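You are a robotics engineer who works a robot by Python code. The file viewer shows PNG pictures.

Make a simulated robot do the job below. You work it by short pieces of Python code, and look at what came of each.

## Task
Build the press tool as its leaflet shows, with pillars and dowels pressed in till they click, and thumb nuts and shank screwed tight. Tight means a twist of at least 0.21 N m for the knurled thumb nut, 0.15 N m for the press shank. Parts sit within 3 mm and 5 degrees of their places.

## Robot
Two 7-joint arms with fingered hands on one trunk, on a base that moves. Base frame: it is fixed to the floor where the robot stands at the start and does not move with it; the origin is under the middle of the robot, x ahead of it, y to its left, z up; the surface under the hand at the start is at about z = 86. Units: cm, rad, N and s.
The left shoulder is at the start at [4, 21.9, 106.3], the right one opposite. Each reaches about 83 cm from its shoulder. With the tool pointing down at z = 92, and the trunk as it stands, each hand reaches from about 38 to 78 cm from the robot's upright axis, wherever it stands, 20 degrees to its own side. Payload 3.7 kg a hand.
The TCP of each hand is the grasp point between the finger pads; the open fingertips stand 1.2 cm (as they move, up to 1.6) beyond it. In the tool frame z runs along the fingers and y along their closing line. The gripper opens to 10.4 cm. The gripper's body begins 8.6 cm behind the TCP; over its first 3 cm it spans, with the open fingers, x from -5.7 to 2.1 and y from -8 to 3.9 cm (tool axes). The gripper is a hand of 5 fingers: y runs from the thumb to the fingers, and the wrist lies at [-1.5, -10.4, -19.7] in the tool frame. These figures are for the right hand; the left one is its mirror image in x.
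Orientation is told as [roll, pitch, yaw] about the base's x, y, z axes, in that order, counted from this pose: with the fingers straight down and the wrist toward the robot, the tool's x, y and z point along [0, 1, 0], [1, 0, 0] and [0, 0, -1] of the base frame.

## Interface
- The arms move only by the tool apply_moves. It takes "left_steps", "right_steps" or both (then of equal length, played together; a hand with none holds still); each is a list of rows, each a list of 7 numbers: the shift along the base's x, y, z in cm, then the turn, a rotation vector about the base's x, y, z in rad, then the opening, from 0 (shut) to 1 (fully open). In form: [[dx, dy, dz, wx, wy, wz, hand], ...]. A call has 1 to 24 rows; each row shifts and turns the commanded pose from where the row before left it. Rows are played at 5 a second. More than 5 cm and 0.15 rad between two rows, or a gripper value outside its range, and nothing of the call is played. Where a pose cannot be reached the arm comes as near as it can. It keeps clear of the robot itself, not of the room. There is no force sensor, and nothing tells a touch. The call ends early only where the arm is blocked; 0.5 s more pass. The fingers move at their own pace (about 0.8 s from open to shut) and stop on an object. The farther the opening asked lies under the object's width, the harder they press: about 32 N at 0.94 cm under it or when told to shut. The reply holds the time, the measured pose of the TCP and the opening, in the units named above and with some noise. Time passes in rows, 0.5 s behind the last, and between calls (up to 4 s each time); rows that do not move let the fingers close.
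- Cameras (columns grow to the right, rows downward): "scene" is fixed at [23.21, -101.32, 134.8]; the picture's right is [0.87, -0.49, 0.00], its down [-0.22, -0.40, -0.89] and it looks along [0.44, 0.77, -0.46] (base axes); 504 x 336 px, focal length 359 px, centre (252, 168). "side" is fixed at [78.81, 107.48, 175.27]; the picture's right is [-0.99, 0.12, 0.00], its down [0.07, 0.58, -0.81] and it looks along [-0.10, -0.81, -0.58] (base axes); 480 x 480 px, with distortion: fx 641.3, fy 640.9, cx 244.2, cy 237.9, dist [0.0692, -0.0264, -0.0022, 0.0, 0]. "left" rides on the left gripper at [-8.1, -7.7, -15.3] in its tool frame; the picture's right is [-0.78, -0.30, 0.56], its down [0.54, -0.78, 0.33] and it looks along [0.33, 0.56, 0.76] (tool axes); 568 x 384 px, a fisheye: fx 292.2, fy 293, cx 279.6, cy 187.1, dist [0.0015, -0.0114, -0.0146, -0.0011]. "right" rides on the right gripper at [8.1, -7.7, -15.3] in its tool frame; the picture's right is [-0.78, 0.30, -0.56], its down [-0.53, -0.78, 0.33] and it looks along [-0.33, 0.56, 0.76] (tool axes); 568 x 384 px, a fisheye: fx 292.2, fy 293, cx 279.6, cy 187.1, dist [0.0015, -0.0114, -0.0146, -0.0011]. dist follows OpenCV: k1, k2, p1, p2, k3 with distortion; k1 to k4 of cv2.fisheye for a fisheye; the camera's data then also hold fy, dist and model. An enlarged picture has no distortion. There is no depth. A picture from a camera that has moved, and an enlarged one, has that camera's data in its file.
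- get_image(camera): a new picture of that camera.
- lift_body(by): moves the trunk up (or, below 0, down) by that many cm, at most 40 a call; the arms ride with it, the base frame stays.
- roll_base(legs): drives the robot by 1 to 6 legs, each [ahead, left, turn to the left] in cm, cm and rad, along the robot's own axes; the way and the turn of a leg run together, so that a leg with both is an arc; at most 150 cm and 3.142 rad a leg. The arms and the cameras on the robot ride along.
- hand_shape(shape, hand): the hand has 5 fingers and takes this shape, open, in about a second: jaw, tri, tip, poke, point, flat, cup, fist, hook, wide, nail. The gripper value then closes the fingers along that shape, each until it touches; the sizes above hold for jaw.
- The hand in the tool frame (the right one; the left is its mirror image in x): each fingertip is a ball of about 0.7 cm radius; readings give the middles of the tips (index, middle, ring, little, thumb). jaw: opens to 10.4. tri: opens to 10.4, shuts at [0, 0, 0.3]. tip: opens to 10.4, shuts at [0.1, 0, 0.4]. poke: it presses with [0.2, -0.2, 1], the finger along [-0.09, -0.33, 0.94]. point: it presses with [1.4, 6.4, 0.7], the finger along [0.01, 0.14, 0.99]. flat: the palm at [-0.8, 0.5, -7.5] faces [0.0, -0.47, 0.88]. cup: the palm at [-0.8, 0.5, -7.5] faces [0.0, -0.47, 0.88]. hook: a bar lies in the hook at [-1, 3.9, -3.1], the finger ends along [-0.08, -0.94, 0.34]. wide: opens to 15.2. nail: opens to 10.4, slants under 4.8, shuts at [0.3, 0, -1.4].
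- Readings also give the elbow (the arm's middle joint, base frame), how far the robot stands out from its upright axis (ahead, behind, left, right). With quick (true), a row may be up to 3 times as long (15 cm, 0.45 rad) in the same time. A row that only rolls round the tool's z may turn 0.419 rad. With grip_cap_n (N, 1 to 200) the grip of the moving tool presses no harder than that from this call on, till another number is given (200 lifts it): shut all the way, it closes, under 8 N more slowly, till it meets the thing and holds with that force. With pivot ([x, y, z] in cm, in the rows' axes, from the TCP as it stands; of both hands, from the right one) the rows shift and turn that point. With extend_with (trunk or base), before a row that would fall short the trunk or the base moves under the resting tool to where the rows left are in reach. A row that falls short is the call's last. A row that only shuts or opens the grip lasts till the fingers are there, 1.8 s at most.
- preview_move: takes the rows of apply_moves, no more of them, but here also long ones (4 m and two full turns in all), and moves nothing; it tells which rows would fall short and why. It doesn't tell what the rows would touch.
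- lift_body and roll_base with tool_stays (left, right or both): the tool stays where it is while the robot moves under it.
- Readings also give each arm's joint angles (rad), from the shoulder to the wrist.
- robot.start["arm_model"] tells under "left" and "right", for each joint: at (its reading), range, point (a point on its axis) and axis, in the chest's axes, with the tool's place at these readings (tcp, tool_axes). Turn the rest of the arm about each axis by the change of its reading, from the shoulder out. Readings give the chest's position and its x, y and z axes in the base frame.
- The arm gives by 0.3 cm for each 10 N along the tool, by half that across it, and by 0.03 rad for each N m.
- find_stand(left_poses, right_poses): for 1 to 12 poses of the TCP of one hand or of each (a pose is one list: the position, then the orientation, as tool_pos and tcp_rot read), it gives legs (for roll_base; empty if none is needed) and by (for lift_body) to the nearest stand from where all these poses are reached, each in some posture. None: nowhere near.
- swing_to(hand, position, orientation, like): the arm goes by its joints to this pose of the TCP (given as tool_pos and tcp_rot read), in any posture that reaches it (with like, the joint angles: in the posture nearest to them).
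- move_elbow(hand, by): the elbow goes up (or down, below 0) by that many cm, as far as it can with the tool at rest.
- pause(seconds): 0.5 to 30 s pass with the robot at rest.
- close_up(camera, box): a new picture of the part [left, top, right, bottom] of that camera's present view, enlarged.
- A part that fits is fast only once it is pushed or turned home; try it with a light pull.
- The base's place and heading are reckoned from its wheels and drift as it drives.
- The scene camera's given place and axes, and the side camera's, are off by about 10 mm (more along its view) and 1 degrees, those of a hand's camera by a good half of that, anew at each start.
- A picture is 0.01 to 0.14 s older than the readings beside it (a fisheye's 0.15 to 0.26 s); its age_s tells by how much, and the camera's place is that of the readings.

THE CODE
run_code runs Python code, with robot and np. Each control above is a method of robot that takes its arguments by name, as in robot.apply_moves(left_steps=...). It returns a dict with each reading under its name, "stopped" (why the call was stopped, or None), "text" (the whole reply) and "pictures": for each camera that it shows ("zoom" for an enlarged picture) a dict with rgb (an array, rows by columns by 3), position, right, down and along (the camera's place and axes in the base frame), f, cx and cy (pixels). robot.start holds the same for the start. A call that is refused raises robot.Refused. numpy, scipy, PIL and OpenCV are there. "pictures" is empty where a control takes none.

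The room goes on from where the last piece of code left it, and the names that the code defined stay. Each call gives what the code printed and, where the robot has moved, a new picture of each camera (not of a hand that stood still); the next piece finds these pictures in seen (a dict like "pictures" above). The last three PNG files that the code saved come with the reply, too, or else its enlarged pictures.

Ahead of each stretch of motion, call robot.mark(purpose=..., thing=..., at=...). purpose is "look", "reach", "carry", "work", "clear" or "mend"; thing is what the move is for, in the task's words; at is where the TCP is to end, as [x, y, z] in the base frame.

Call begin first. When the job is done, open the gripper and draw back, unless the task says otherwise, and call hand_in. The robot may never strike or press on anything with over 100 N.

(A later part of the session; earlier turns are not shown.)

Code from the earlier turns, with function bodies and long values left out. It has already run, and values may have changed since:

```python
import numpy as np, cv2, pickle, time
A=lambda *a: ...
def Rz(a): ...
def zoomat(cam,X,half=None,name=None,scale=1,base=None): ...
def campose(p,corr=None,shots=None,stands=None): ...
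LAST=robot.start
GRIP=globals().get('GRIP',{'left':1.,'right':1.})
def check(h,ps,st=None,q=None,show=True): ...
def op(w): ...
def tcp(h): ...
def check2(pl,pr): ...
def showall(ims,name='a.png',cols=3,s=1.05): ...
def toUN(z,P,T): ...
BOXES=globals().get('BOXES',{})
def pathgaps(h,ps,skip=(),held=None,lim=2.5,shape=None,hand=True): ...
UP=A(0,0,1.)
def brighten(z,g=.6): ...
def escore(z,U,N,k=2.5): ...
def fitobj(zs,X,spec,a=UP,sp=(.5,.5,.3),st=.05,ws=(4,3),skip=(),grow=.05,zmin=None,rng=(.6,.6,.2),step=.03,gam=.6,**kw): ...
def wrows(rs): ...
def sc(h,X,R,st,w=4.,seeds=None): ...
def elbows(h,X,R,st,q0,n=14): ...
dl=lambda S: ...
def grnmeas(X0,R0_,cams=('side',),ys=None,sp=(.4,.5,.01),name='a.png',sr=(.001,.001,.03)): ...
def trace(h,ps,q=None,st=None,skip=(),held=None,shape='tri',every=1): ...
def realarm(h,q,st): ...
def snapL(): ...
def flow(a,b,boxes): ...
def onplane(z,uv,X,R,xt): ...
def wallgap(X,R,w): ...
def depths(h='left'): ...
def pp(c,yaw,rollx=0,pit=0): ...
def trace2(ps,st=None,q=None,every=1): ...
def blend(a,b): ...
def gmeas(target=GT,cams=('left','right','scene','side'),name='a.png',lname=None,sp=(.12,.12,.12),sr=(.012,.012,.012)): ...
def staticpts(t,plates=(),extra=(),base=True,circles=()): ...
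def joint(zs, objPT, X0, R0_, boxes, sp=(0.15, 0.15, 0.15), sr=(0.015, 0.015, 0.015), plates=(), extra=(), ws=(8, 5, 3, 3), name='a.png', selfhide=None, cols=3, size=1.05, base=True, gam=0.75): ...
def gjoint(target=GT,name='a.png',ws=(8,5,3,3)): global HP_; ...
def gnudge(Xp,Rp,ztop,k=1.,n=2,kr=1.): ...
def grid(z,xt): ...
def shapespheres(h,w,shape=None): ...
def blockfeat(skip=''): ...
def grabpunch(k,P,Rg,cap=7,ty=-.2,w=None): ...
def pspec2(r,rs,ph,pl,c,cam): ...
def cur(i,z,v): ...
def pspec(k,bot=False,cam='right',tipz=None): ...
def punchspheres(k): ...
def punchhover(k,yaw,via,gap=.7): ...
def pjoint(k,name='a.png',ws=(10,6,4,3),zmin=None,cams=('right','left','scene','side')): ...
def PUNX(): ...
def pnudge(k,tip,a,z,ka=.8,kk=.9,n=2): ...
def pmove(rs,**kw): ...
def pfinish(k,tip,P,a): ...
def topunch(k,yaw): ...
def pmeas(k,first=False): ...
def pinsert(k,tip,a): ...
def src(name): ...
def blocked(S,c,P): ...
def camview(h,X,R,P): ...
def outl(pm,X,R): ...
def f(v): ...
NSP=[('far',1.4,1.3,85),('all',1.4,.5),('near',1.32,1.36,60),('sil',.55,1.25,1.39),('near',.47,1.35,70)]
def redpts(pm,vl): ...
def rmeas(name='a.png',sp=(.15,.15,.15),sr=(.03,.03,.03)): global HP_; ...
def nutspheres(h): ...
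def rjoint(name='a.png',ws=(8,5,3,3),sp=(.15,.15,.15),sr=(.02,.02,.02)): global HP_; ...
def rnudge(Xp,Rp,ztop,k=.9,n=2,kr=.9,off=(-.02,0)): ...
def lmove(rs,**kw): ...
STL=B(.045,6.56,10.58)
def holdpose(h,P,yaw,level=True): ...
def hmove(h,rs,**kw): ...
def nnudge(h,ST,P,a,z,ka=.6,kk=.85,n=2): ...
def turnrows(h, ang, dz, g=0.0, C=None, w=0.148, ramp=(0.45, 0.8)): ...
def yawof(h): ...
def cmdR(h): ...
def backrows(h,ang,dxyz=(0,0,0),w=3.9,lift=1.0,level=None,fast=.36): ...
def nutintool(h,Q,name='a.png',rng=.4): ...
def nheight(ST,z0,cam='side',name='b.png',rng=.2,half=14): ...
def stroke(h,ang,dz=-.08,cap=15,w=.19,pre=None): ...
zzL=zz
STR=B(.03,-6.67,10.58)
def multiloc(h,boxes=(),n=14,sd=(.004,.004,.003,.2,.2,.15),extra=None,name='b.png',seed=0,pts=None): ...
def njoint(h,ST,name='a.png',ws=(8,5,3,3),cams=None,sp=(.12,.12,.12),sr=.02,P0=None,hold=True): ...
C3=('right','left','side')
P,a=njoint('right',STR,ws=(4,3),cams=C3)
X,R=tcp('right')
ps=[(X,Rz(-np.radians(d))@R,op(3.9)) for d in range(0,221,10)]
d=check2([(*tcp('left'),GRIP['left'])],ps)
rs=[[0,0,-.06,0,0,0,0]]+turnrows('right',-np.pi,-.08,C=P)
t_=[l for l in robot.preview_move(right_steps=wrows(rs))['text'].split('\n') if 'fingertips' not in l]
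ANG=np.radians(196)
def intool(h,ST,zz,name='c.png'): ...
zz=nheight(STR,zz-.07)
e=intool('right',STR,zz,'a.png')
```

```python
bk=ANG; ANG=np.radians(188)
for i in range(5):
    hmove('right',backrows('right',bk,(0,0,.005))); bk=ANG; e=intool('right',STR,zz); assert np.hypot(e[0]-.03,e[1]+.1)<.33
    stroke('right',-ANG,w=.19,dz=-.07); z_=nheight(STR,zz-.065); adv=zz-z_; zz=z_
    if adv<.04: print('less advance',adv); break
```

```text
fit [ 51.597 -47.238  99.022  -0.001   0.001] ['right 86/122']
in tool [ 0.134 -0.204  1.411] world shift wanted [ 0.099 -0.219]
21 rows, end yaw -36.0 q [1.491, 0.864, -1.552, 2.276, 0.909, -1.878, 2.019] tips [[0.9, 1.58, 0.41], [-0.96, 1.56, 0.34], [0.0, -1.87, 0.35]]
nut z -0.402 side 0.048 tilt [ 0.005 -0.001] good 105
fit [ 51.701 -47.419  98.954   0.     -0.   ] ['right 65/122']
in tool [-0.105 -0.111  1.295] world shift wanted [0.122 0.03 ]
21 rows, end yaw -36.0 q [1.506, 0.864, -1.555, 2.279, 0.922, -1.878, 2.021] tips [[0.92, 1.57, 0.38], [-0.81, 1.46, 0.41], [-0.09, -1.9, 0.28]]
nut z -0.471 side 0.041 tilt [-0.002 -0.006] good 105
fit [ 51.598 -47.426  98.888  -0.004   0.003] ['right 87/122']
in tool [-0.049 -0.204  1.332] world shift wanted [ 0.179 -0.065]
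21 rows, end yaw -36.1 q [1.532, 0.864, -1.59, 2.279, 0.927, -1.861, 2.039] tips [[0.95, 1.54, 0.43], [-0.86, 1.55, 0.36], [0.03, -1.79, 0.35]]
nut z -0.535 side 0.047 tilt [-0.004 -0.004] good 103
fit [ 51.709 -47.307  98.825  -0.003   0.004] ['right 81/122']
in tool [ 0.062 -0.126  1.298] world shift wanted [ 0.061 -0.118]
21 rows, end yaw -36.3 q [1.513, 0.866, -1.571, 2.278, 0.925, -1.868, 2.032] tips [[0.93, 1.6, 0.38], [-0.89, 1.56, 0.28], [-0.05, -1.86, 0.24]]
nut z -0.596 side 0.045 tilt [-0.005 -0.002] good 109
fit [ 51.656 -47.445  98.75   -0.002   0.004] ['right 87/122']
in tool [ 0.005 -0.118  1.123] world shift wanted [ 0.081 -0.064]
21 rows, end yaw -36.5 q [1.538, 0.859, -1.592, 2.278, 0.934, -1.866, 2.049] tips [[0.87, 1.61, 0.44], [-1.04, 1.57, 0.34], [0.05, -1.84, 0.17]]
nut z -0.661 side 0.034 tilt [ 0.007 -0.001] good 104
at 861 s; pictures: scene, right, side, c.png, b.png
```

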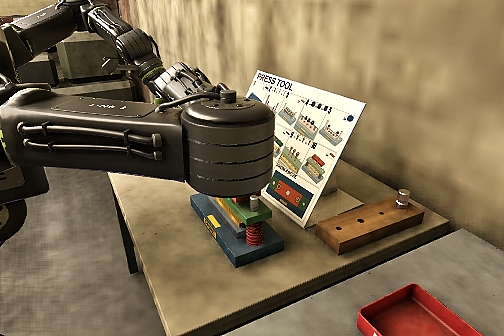

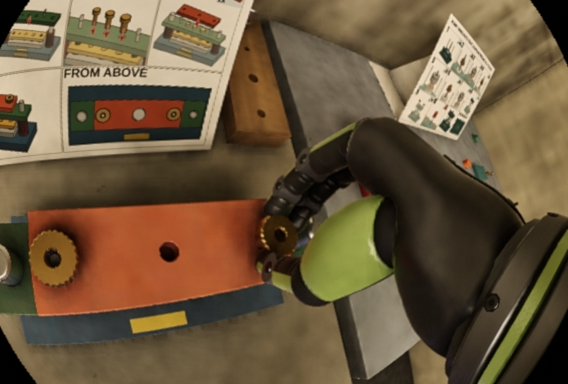

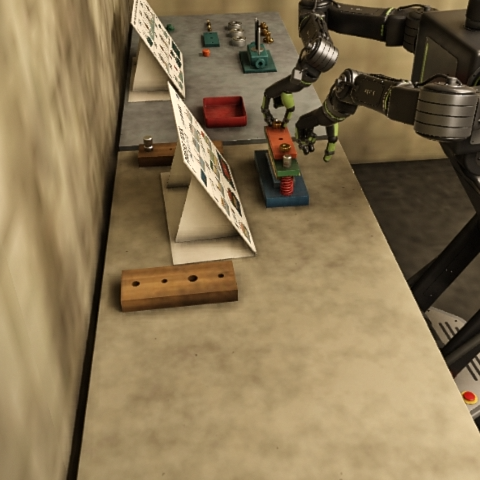

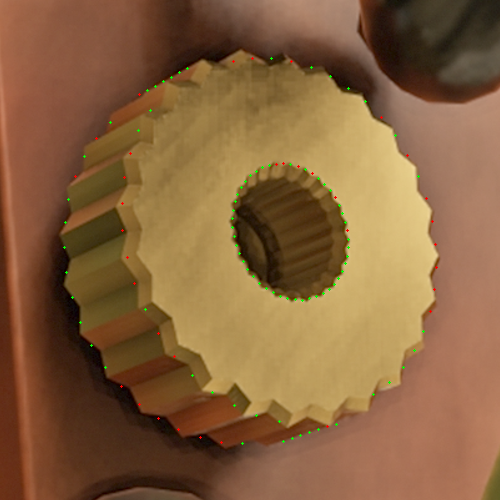

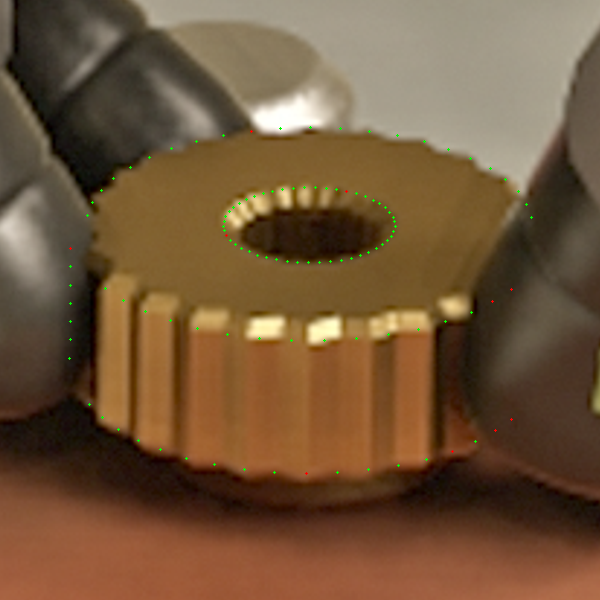

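```python
def knurl(h,ST,zz,name=None,Ns=(24,),frame='tool'):
    z=zoomat(h,ST+A(0,0,zz+.8),40); Q,a,ims=fitobj([z],ST+A(0,0,zz),NSP,sp=(.3,.3,.01),st=.003,rng=(.8,.8,.01),skip=tuple(BOXES),verbose=False); z=brighten(z,.7)
    t=campose(z)[1]; X,R=tcp(h); y0=np.arctan2(R[1,1],R[0,1]); res=[]
    for N in Ns:
        for ph in np.arange(0,360/N,.5):
            an=np.radians(ph+np.arange(2*N+1)*180/N)+y0; Ps=[];Ts=[]
            for zt,dr in((1.4,-.05),(1.34,0),(.47,0)):
                r=np.where(np.arange(2*N+1)%2==0,1.4,1.29)+dr; V=Q+np.stack([r*np.cos(an),r*np.sin(an),0*an+zt],1); T=V[1:]-V[:-1]
                for f in(.25,.5,.75):
                    Pp=V[:-1]+f*T; near=((Pp-Q)[:,:2]@(t-Q)[:2])/np.linalg.norm((t-Q)[:2]); m=(near<-.2) if zt==1.4 else (near>.5); Ps.append(Pp[m]); Ts.append(T[m]/np.linalg.norm(T[m],axis=1)[:,None])
            Ps=np.vstack(Ps); Ts=np.vstack(Ts); U,Nn=toUN(z,Ps,Ts); s=np.arange(-2,2.1,1); E=escore(z,U[:,None]+s[None,:,None]*Nn[:,None],Nn[:,None]); res.append((E.max(1).mean(),N,ph,U))
    sc_=A([r[0] for r in res]); b=res[int(sc_.argmax())]
    if name: showall([(z,[('pts',b[3],(0,255,0))])],name,cols=1,s=1.3)
    print('knurl N',b[1],'phase in hand %.1f'%b[2],'in world %.1f'%((b[2]+np.degrees(y0))%(360/b[1])),'score %.2f (mean %.2f)'%(b[0],sc_.mean()),'yaw %.1f'%np.degrees(y0)); return b[2]
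knurl('right',STR,zz,name='a.png',Ns=(20,22,24,26,28))
```

```text
knurl N 24 phase in hand 12.0 in world 5.5 score 0.69 (mean 0.44) yaw -36.5
at 861 s; pictures: a.png
```

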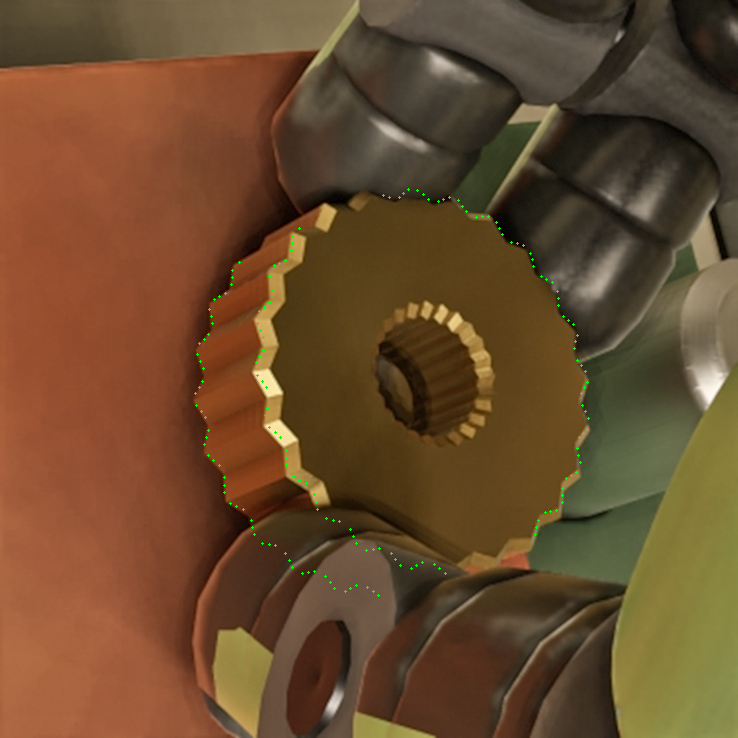

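```python
hmove('right',backrows('right',ANG,(0,0,.04))); e=intool('right',STR,zz); assert np.hypot(e[0]-.03,e[1]+.1)<.33; knurl('right',STR,zz)
stroke('right',-ANG,w=.19,dz=-.07); z_=nheight(STR,zz-.05); print('adv',zz-z_); zz=z_; knurl('right',STR,zz,name='a.png'); nheight(STL,zzL,name=None)
```

```text
fit [ 51.685 -47.455  98.68   -0.002   0.002] ['right 77/122']
in tool [ 0.025 -0.244  1.07 ] world shift wanted [ 0.185 -0.146]
knurl N 24 phase in hand 3.5 in world 5.1 score 0.83 (mean 0.47) yaw 151.6
21 rows, end yaw -36.6 q [1.543, 0.862, -1.597, 2.278, 0.937, -1.861, 2.049] tips [[0.81, 1.52, 0.39], [-0.94, 1.46, 0.41], [0.08, -2.04, 0.29]]
nut z -0.739 side 0.030 tilt [ 0.004 -0.001] good 106
adv 0.07742610105409187
knurl N 24 phase in hand 11.5 in world 4.9 score 0.70 (mean 0.43) yaw -36.6
nut z -0.699 side 0.002 tilt [0.005 0.001] good 102
at 871 s; pictures: scene, side, c.png, b.png, a.png
```

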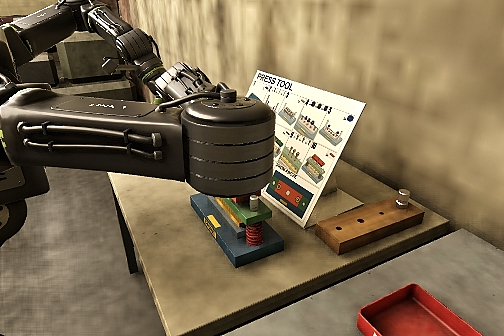

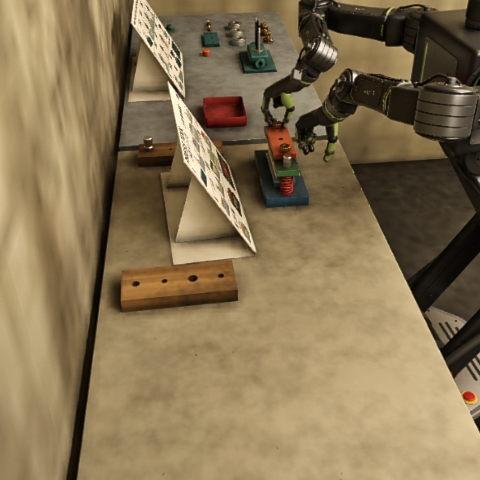

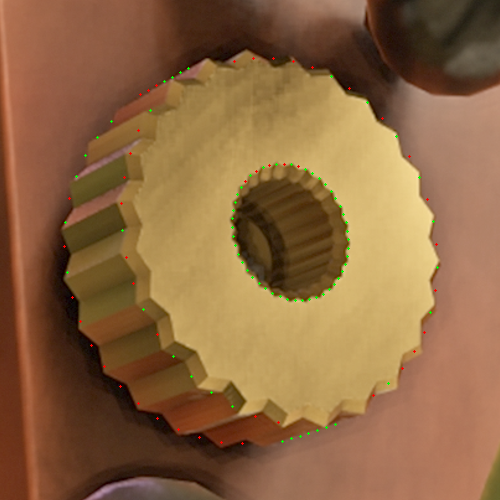

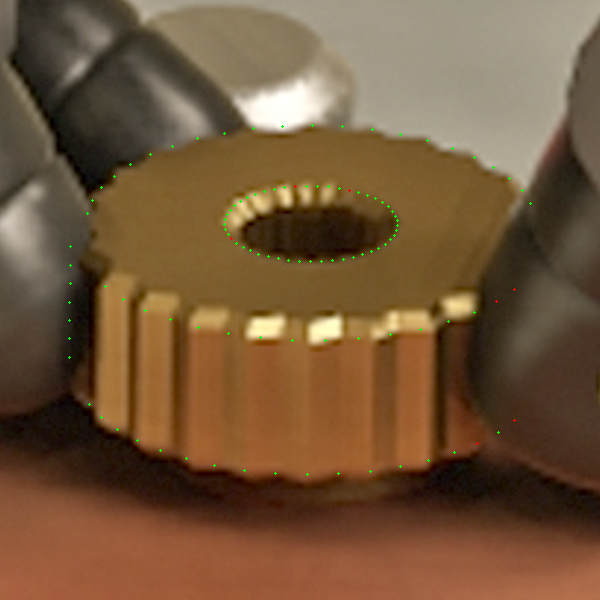

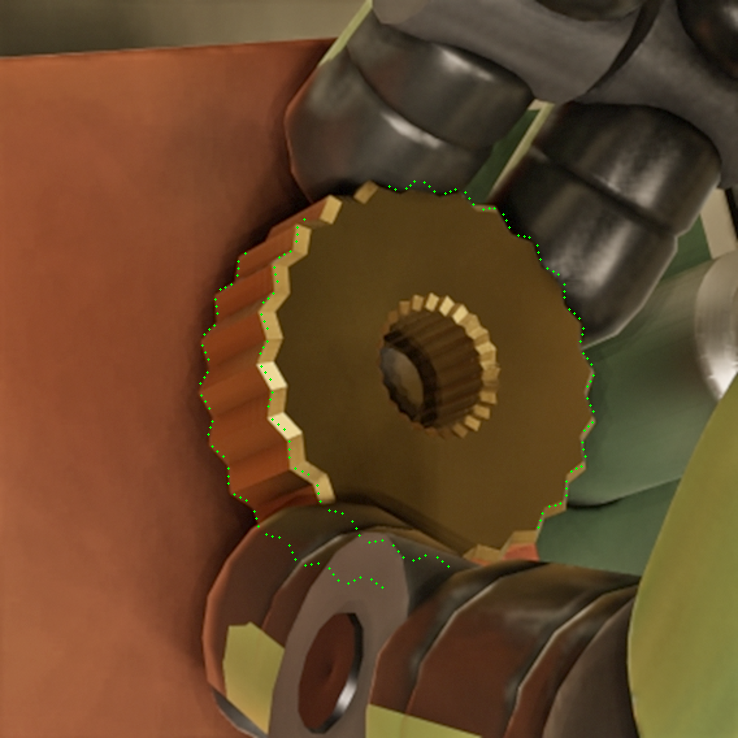

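```python
hmove('right',backrows('right',ANG,(0,0,.12))); e=intool('right',STR,zz); assert np.hypot(e[0]-.03,e[1]+.1)<.33; knurl('right',STR,zz); a_=nheight(STR,zz,name=None); b_=nheight(STL,zzL,name=None); print('R-L free',a_-b_)
stroke('right',-np.radians(97.5),w=.19,dz=-.03); z_=nheight(STR,zz-.02); b_=nheight(STL,zzL,name=None); print('R-L',z_-b_); zz=z_; knurl('right',STR,zz,name='a.png'); print(LAST['right_tcp_rot'])
```

```text
fit [ 51.671 -47.301  98.61   -0.002   0.001] ['right 79/122']
in tool [-0.069 -0.167  1.307] world shift wanted [ 0.159 -0.026]
knurl N 24 phase in hand 4.0 in world 5.3 score 0.84 (mean 0.48) yaw 151.3
nut z -0.730 side 0.029 tilt [0.006 0.001] good 117
nut z -0.692 side -0.000 tilt [0.003 0.001] good 112
R-L free -0.037920080606119844
13 rows, end yaw 54.3 q [1.566, 1.255, -1.621, 2.096, 1.597, -0.864, -0.051] tips [[0.99, 1.41, 0.41], [-0.95, 1.57, 0.37], [-0.12, -1.95, 0.28]]
nut z -0.761 side 0.027 tilt [0.009 0.009] good 29
nut z -0.697 side 0.006 tilt [0.007 0.   ] good 104
R-L -0.06392957437237845
knurl N 24 phase in hand 12.0 in world 6.3 score 0.64 (mean 0.39) yaw 54.3
[0.025, -0.016, 0.939]
at 880 s; pictures: scene, right, side, c.png, b.png, a.png
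```

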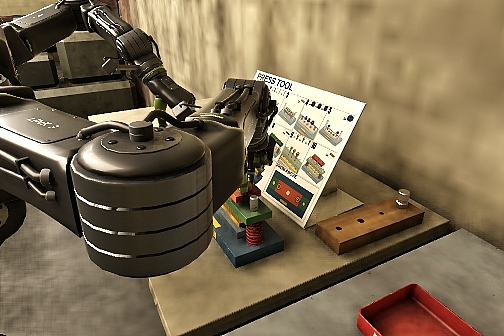

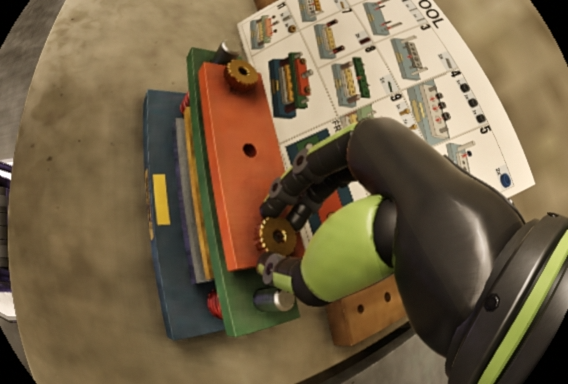

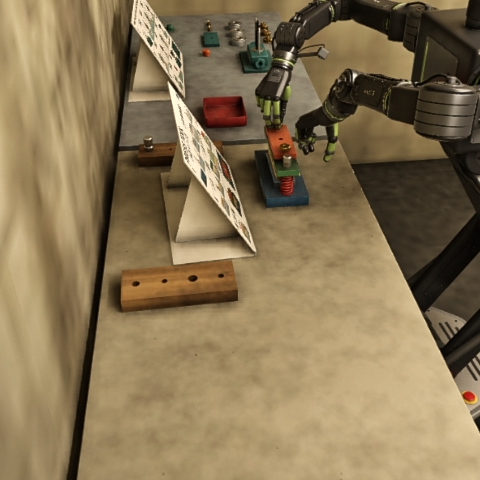

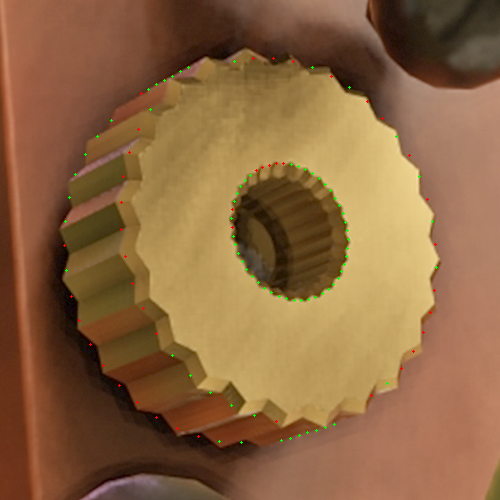

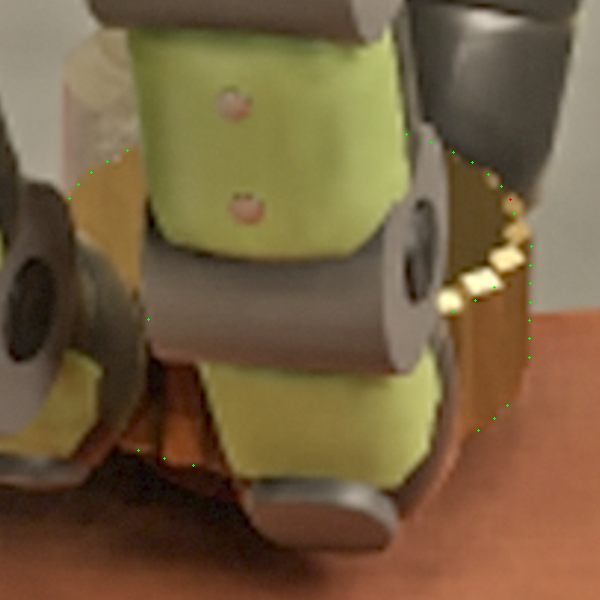

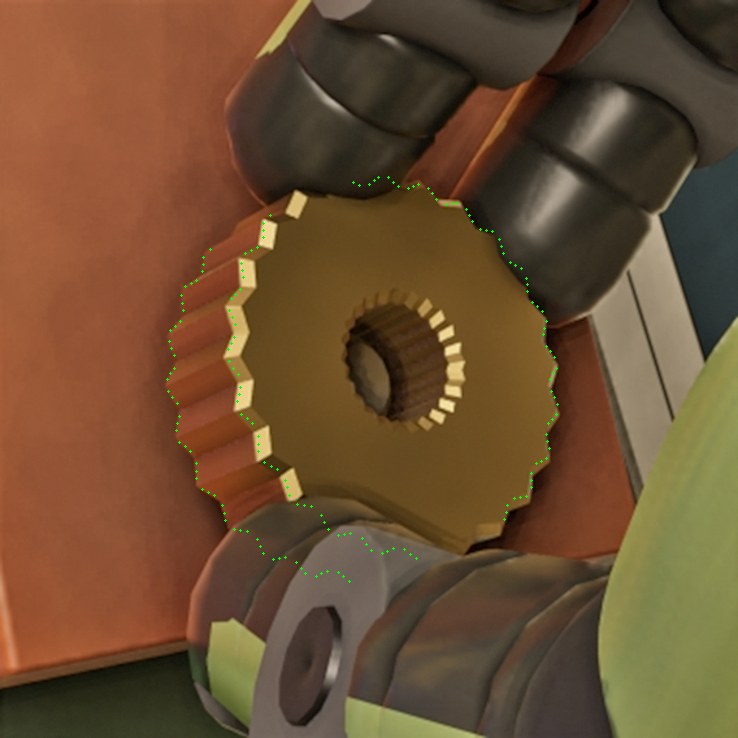

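```python
def more(h,ang,cap,dz=0.,w=.15):
    n=int(np.ceil(abs(ang)/w))+1; k=np.ones(n); k[0]=k[-1]=.5; k/=k.sum()
    hmove(h,[[0,0,dz*f,0,0,ang*f,0] for f in k],grip_cap_n=cap); print('end yaw %.1f'%yawof(h),LAST[h+'_tcp_rot'],'tips',[LAST[h+'_fingertips'][i] for i in(0,1,4)])
more('right',-np.radians(82.5),22,dz=-.02)
z_=nheight(STR,zz-.02); b_=nheight(STL,zzL,name=None); print('R-L',z_-b_); zz=z_; knurl('right',STR,zz,name='a.png')
```

```text
end yaw -28.9 [0.04, -0.025, -0.51] tips [[0.94, 0.82, 0.52], [-0.83, 0.95, 0.31], [0.92, -0.05, -0.1]]
nut z -0.680 side -0.135 tilt [-0.004  0.001] good 62
nut z -0.611 side -0.119 tilt [-0.01  0.  ] good 102
R-L -0.06929315955056436
knurl N 24 phase in hand 13.5 in world 14.6 score 0.31 (mean 0.27) yaw -28.9
at 883 s; pictures: scene, right, side, b.png, a.png
```

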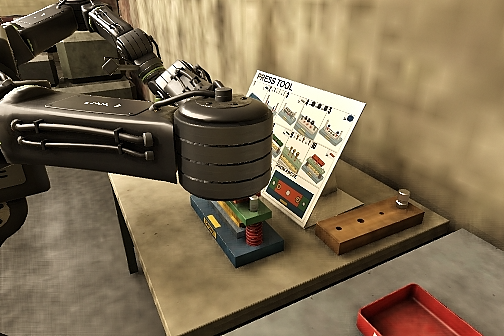

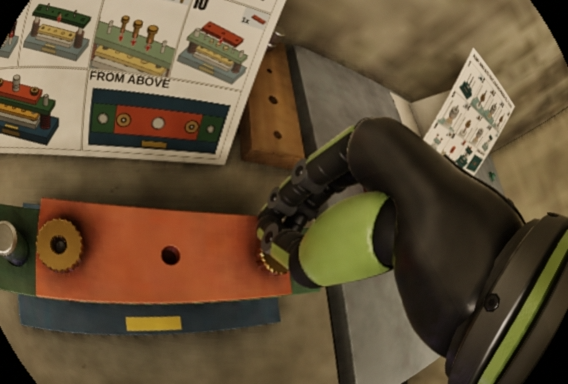

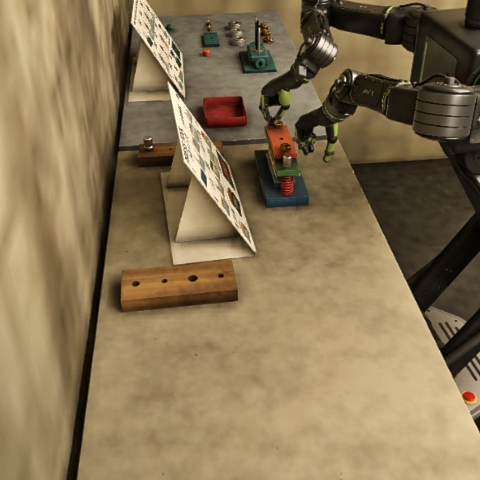

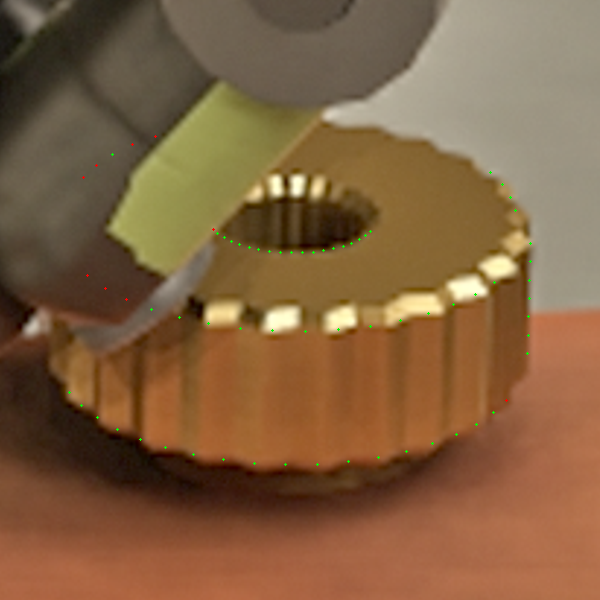

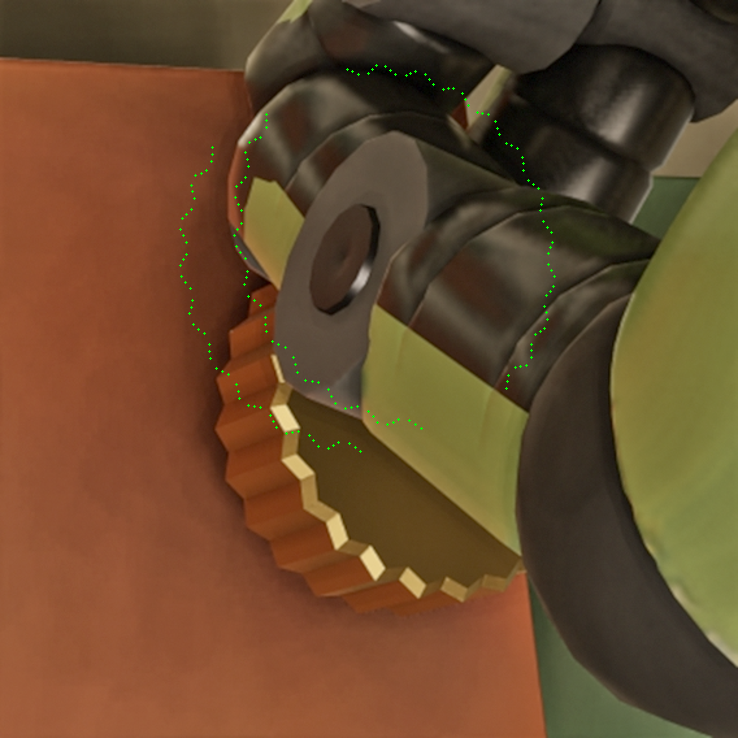

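```python
robot.mark(purpose="mend", thing="right thumb nut", at=[float(v) for v in STR+A(0,0,1.7)])
g=op(3.9); hmove('right',[[0,0,.2,0,0,0,g],[0,0,.4,0,0,0,g],[0,0,.4,0,0,0,g]]); print(LAST['right_fingertips'],tcp('right')[0]-STR)
a_=nheight(STR,-.75); b_=nheight(STL,zzL,name=None); print('R-L',a_-b_); knurl('right',STR,-.77,name='a.png')
multiloc('right',name='c.png')
```

```text
[[1.02, 2.78, 0.32], [-0.9, 2.58, 0.49], [-2.53, -0.65, -5.62], [-3.7, -0.79, -6.2], [0.02, -2.79, 0.27]] [-0.123  0.084  1.561]
nut z -0.691 side -0.020 tilt [-0.005 -0.004] good 119
nut z -0.629 side -0.008 tilt [-0.    -0.003] good 109
R-L -0.062444902108890976
knurl N 24 phase in hand 13.0 in world 14.5 score 0.84 (mean 0.49) yaw -28.5
multiloc right [ 0.007  0.001 -0.002 -0.08  -0.295 -0.212] good 219/349 [ 51.996 -47.073 100.768]
at 885 s; pictures: scene, right, side, b.png, a.png, c.png
```

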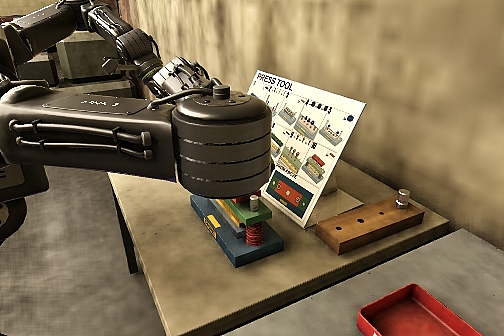

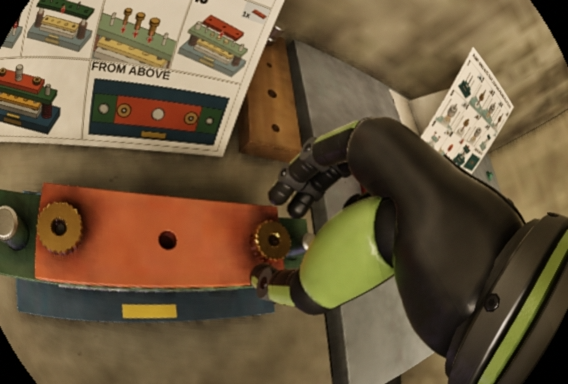

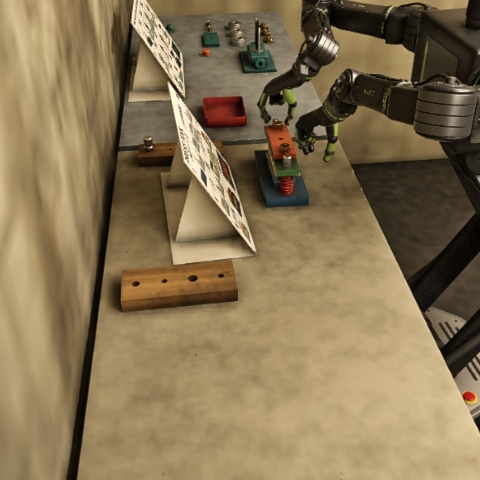

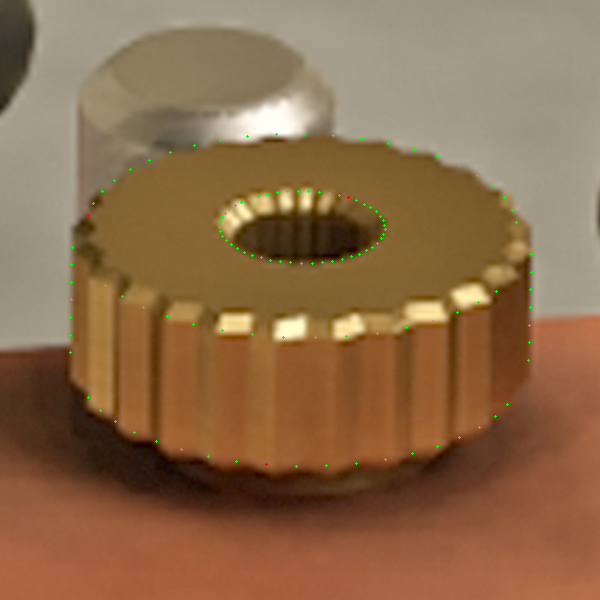

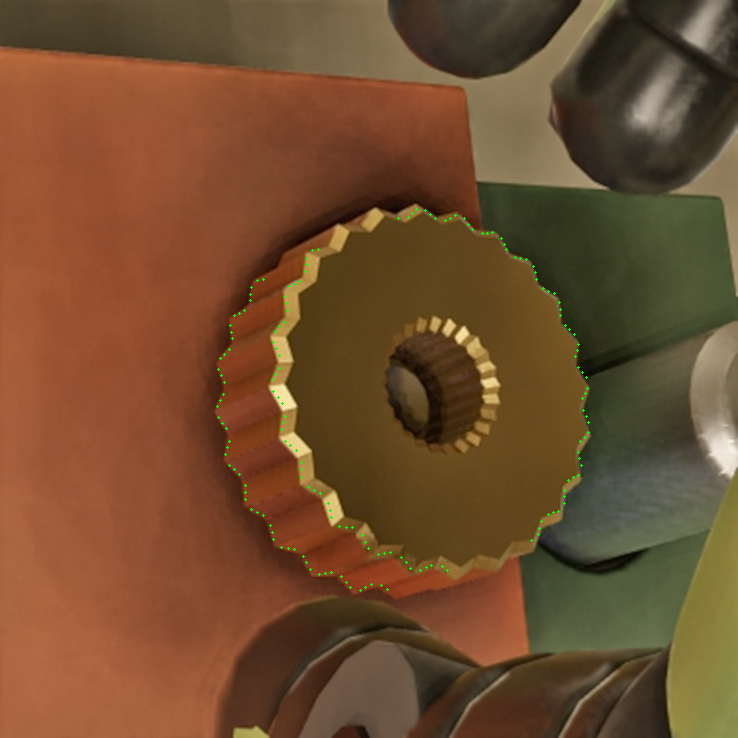

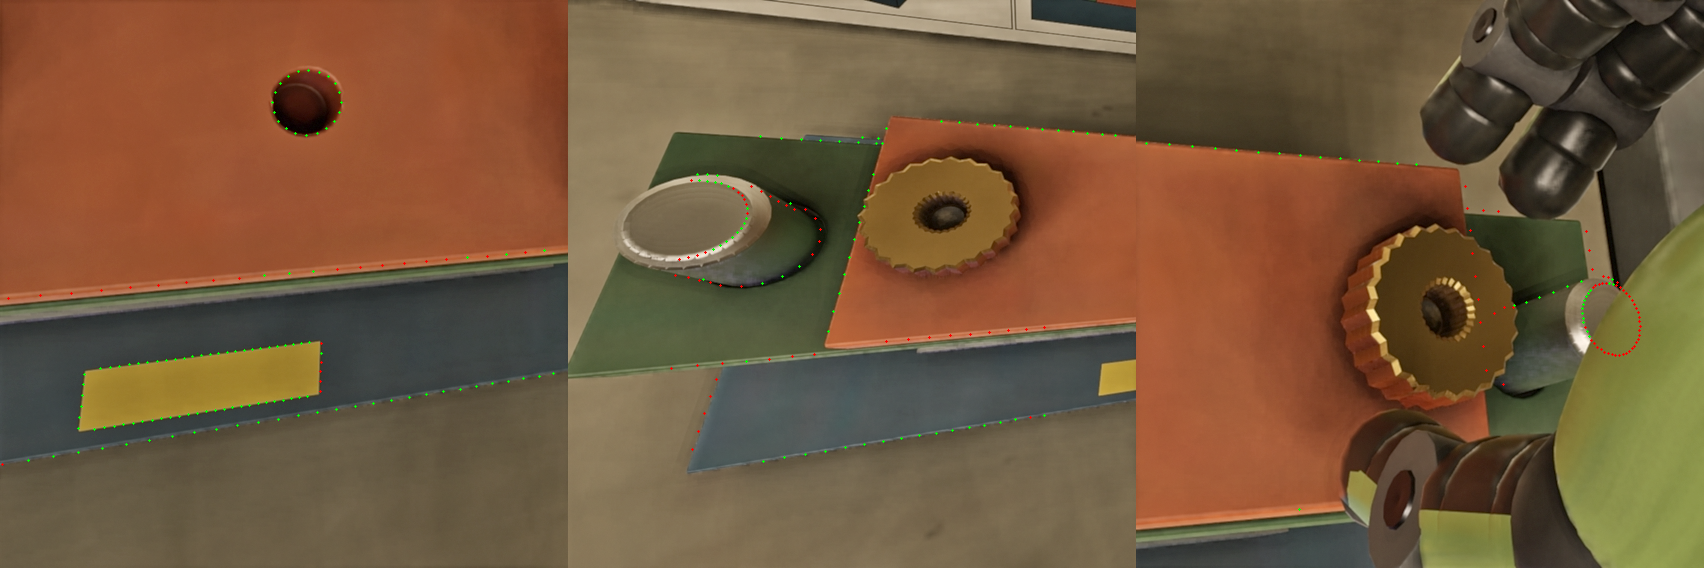

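```python
P,a=njoint('right',STR,name=None,cams=C3,P0=(STR+A(0,-.05,-.77),UP),sp=(.08,.08,.06),sr=.005,hold=False); P,a=njoint('right',STR,ws=(4,3),cams=C3,P0=(P,a),sp=(.08,.08,.06),sr=.005,hold=False); X,R=tcp('right'); print((P-X)@R,X-P,R[:,2])
Q2=nutintool('right',P,name='b.png',rng=.5)
```

```text
joint d [-0.048  0.067  0.019  0.01   0.007 -0.   ] {'left': [-0.0017, 0.0005, -0.0005, -0.1877, -0.126, -0.1202], 'right': [0.0005, 0.0014, -0.0021, -0.0743, -0.3236, -0.2428], 'side': [-0.0001, -0.0003]} ['right 106/186', 'right 130/216', 'left 119/160', 'left 343/408', 'side 289/300', 'side 380/394']
nut off [-0.048  0.016 -0.751] tilt [ 0.007 -0.01 ] tips [1.876 1.675 1.814]
joint d [-0.001 -0.002  0.001  0.001  0.002  0.   ] {'left': [-0.0018, 0.0002, -0.0009, -0.1672, -0.1442, -0.1329], 'right': [-0.0056, 0.001, -0.0024, -0.0735, -0.3203, -0.2406], 'side': [-0.0001, -0.0002]} ['right 117/181', 'right 131/213', 'left 130/161', 'left 336/409', 'side 276/300', 'side 363/394']
nut off [-0.049  0.014 -0.75 ] tilt [ 0.009 -0.012] tips [1.888 1.696 1.799]
[-0.338 -0.207  2.127] [0.31  0.179 2.134] [ 0.016  0.009 -1.   ]
fit [ 51.698 -47.297  98.594   0.003  -0.007] ['right 73/121']
in tool [-0.351 -0.194  2.138] world shift wanted [-0.304 -0.197]
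at 885 s; pictures: a.png, b.png
```

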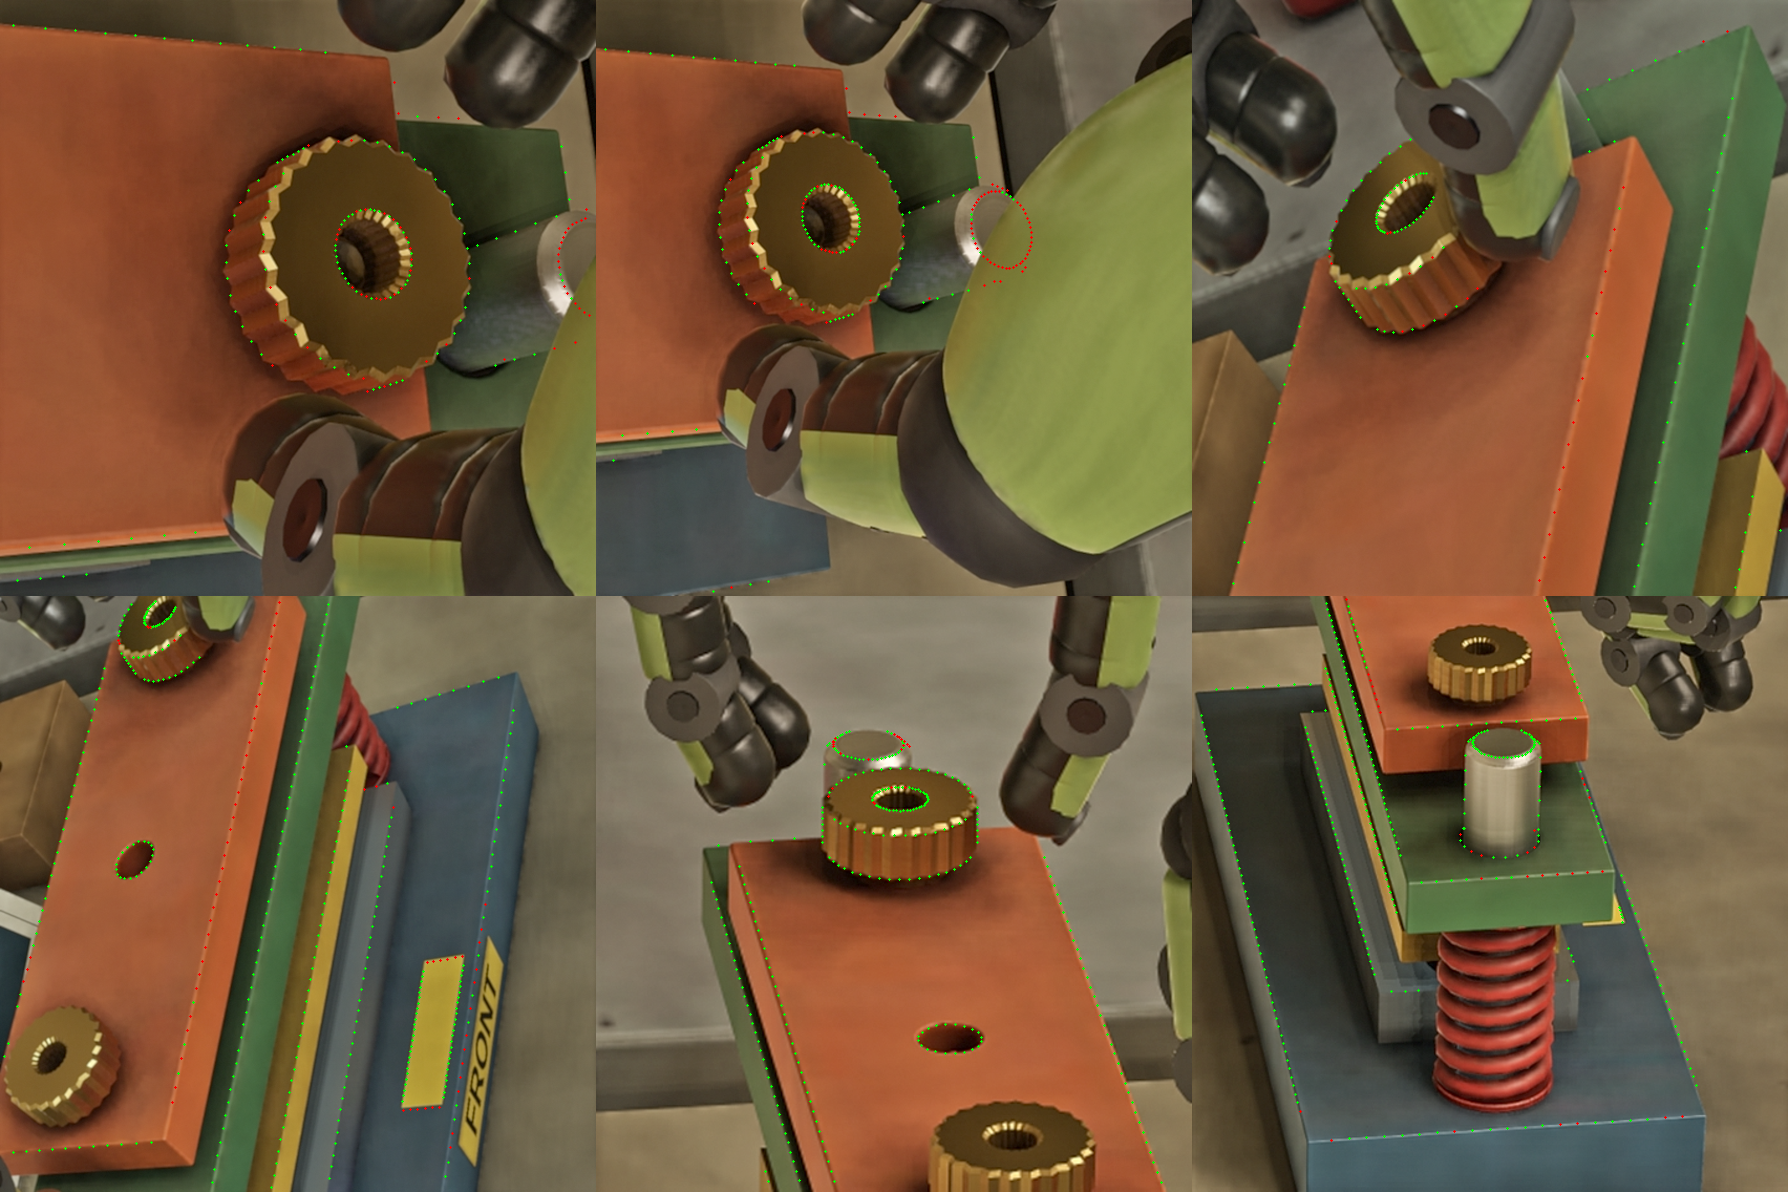

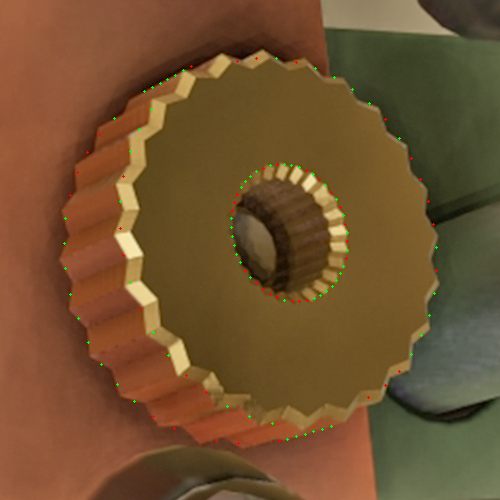

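```python
robot.mark(purpose="work", thing="right thumb nut", at=[float(v) for v in STR+A(0,0,.45)])
g=op(3.9); hmove('right',[[-.05,-.05,0,0,0,.1,g],[-.05,-.05,0,0,0,.145,g],[-.05,-.05,-.2,0,0,.145,g],[0,0,-.3,0,0,.13,g],[0,0,-.3,0,0,.07,g],[0,0,-.1,0,0,0,g]])
P,a=njoint('right',STR,name=None,cams=C3,P0=(P,UP),sp=(.05,.05,.04),sr=.005,hold=False); P,a=njoint('right',STR,ws=(4,3),cams=C3,P0=(P,a),sp=(.05,.05,.04),sr=.005,hold=False); X,R=tcp('right'); print((P-X)@R,X-P,R[:,2])
Q2=nutintool('right',P,name='b.png',rng=.5); knurl('right',STR,-.75)
```

```text
joint d [ 0.002 -0.036  0.004  0.003  0.002  0.   ] {'left': [-0.0027, -0.0005, -0.0006, -0.1407, -0.1157, -0.1332], 'right': [-0.0004, -0.0104, 0.004, -0.1763, -0.1806, -0.0308], 'side': [-0.0001, -0.0002]} ['right 90/144', 'right 94/137', 'left 162/222', 'left 355/415', 'side 282/290', 'side 376/394']
nut off [-0.046 -0.021 -0.746] tilt [ 0.002 -0.003] tips [1.266 1.061 1.181]
joint d [-0.005 -0.019 -0.003 -0.     0.     0.   ] {'left': [-0.0021, -0.0019, -0.0013, -0.1453, -0.1126, -0.1202], 'right': [0.0019, -0.0126, 0.0064, -0.1815, -0.1971, -0.0341], 'side': [-0.0001, -0.0002]} ['right 90/144', 'right 105/139', 'left 174/224', 'left 376/421', 'side 276/293', 'side 362/394']
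nut off [-0.05 -0.04 -0.75] tilt [ 0.002 -0.003] tips [1.276 1.066 1.174]
[-0.229 -0.137  1.504] [0.084 0.205 1.511] [ 0.02   0.024 -1.   ]
fit [ 51.687 -47.327  98.608   0.003   0.   ] ['right 70/122']
in tool [-0.222 -0.139  1.502] world shift wanted [-0.087 -0.199]
knurl N 24 phase in hand 8.0 in world 13.7 score 0.78 (mean 0.45) yaw 5.7
at 887 s; pictures: scene, right, side, a.png, b.png
```

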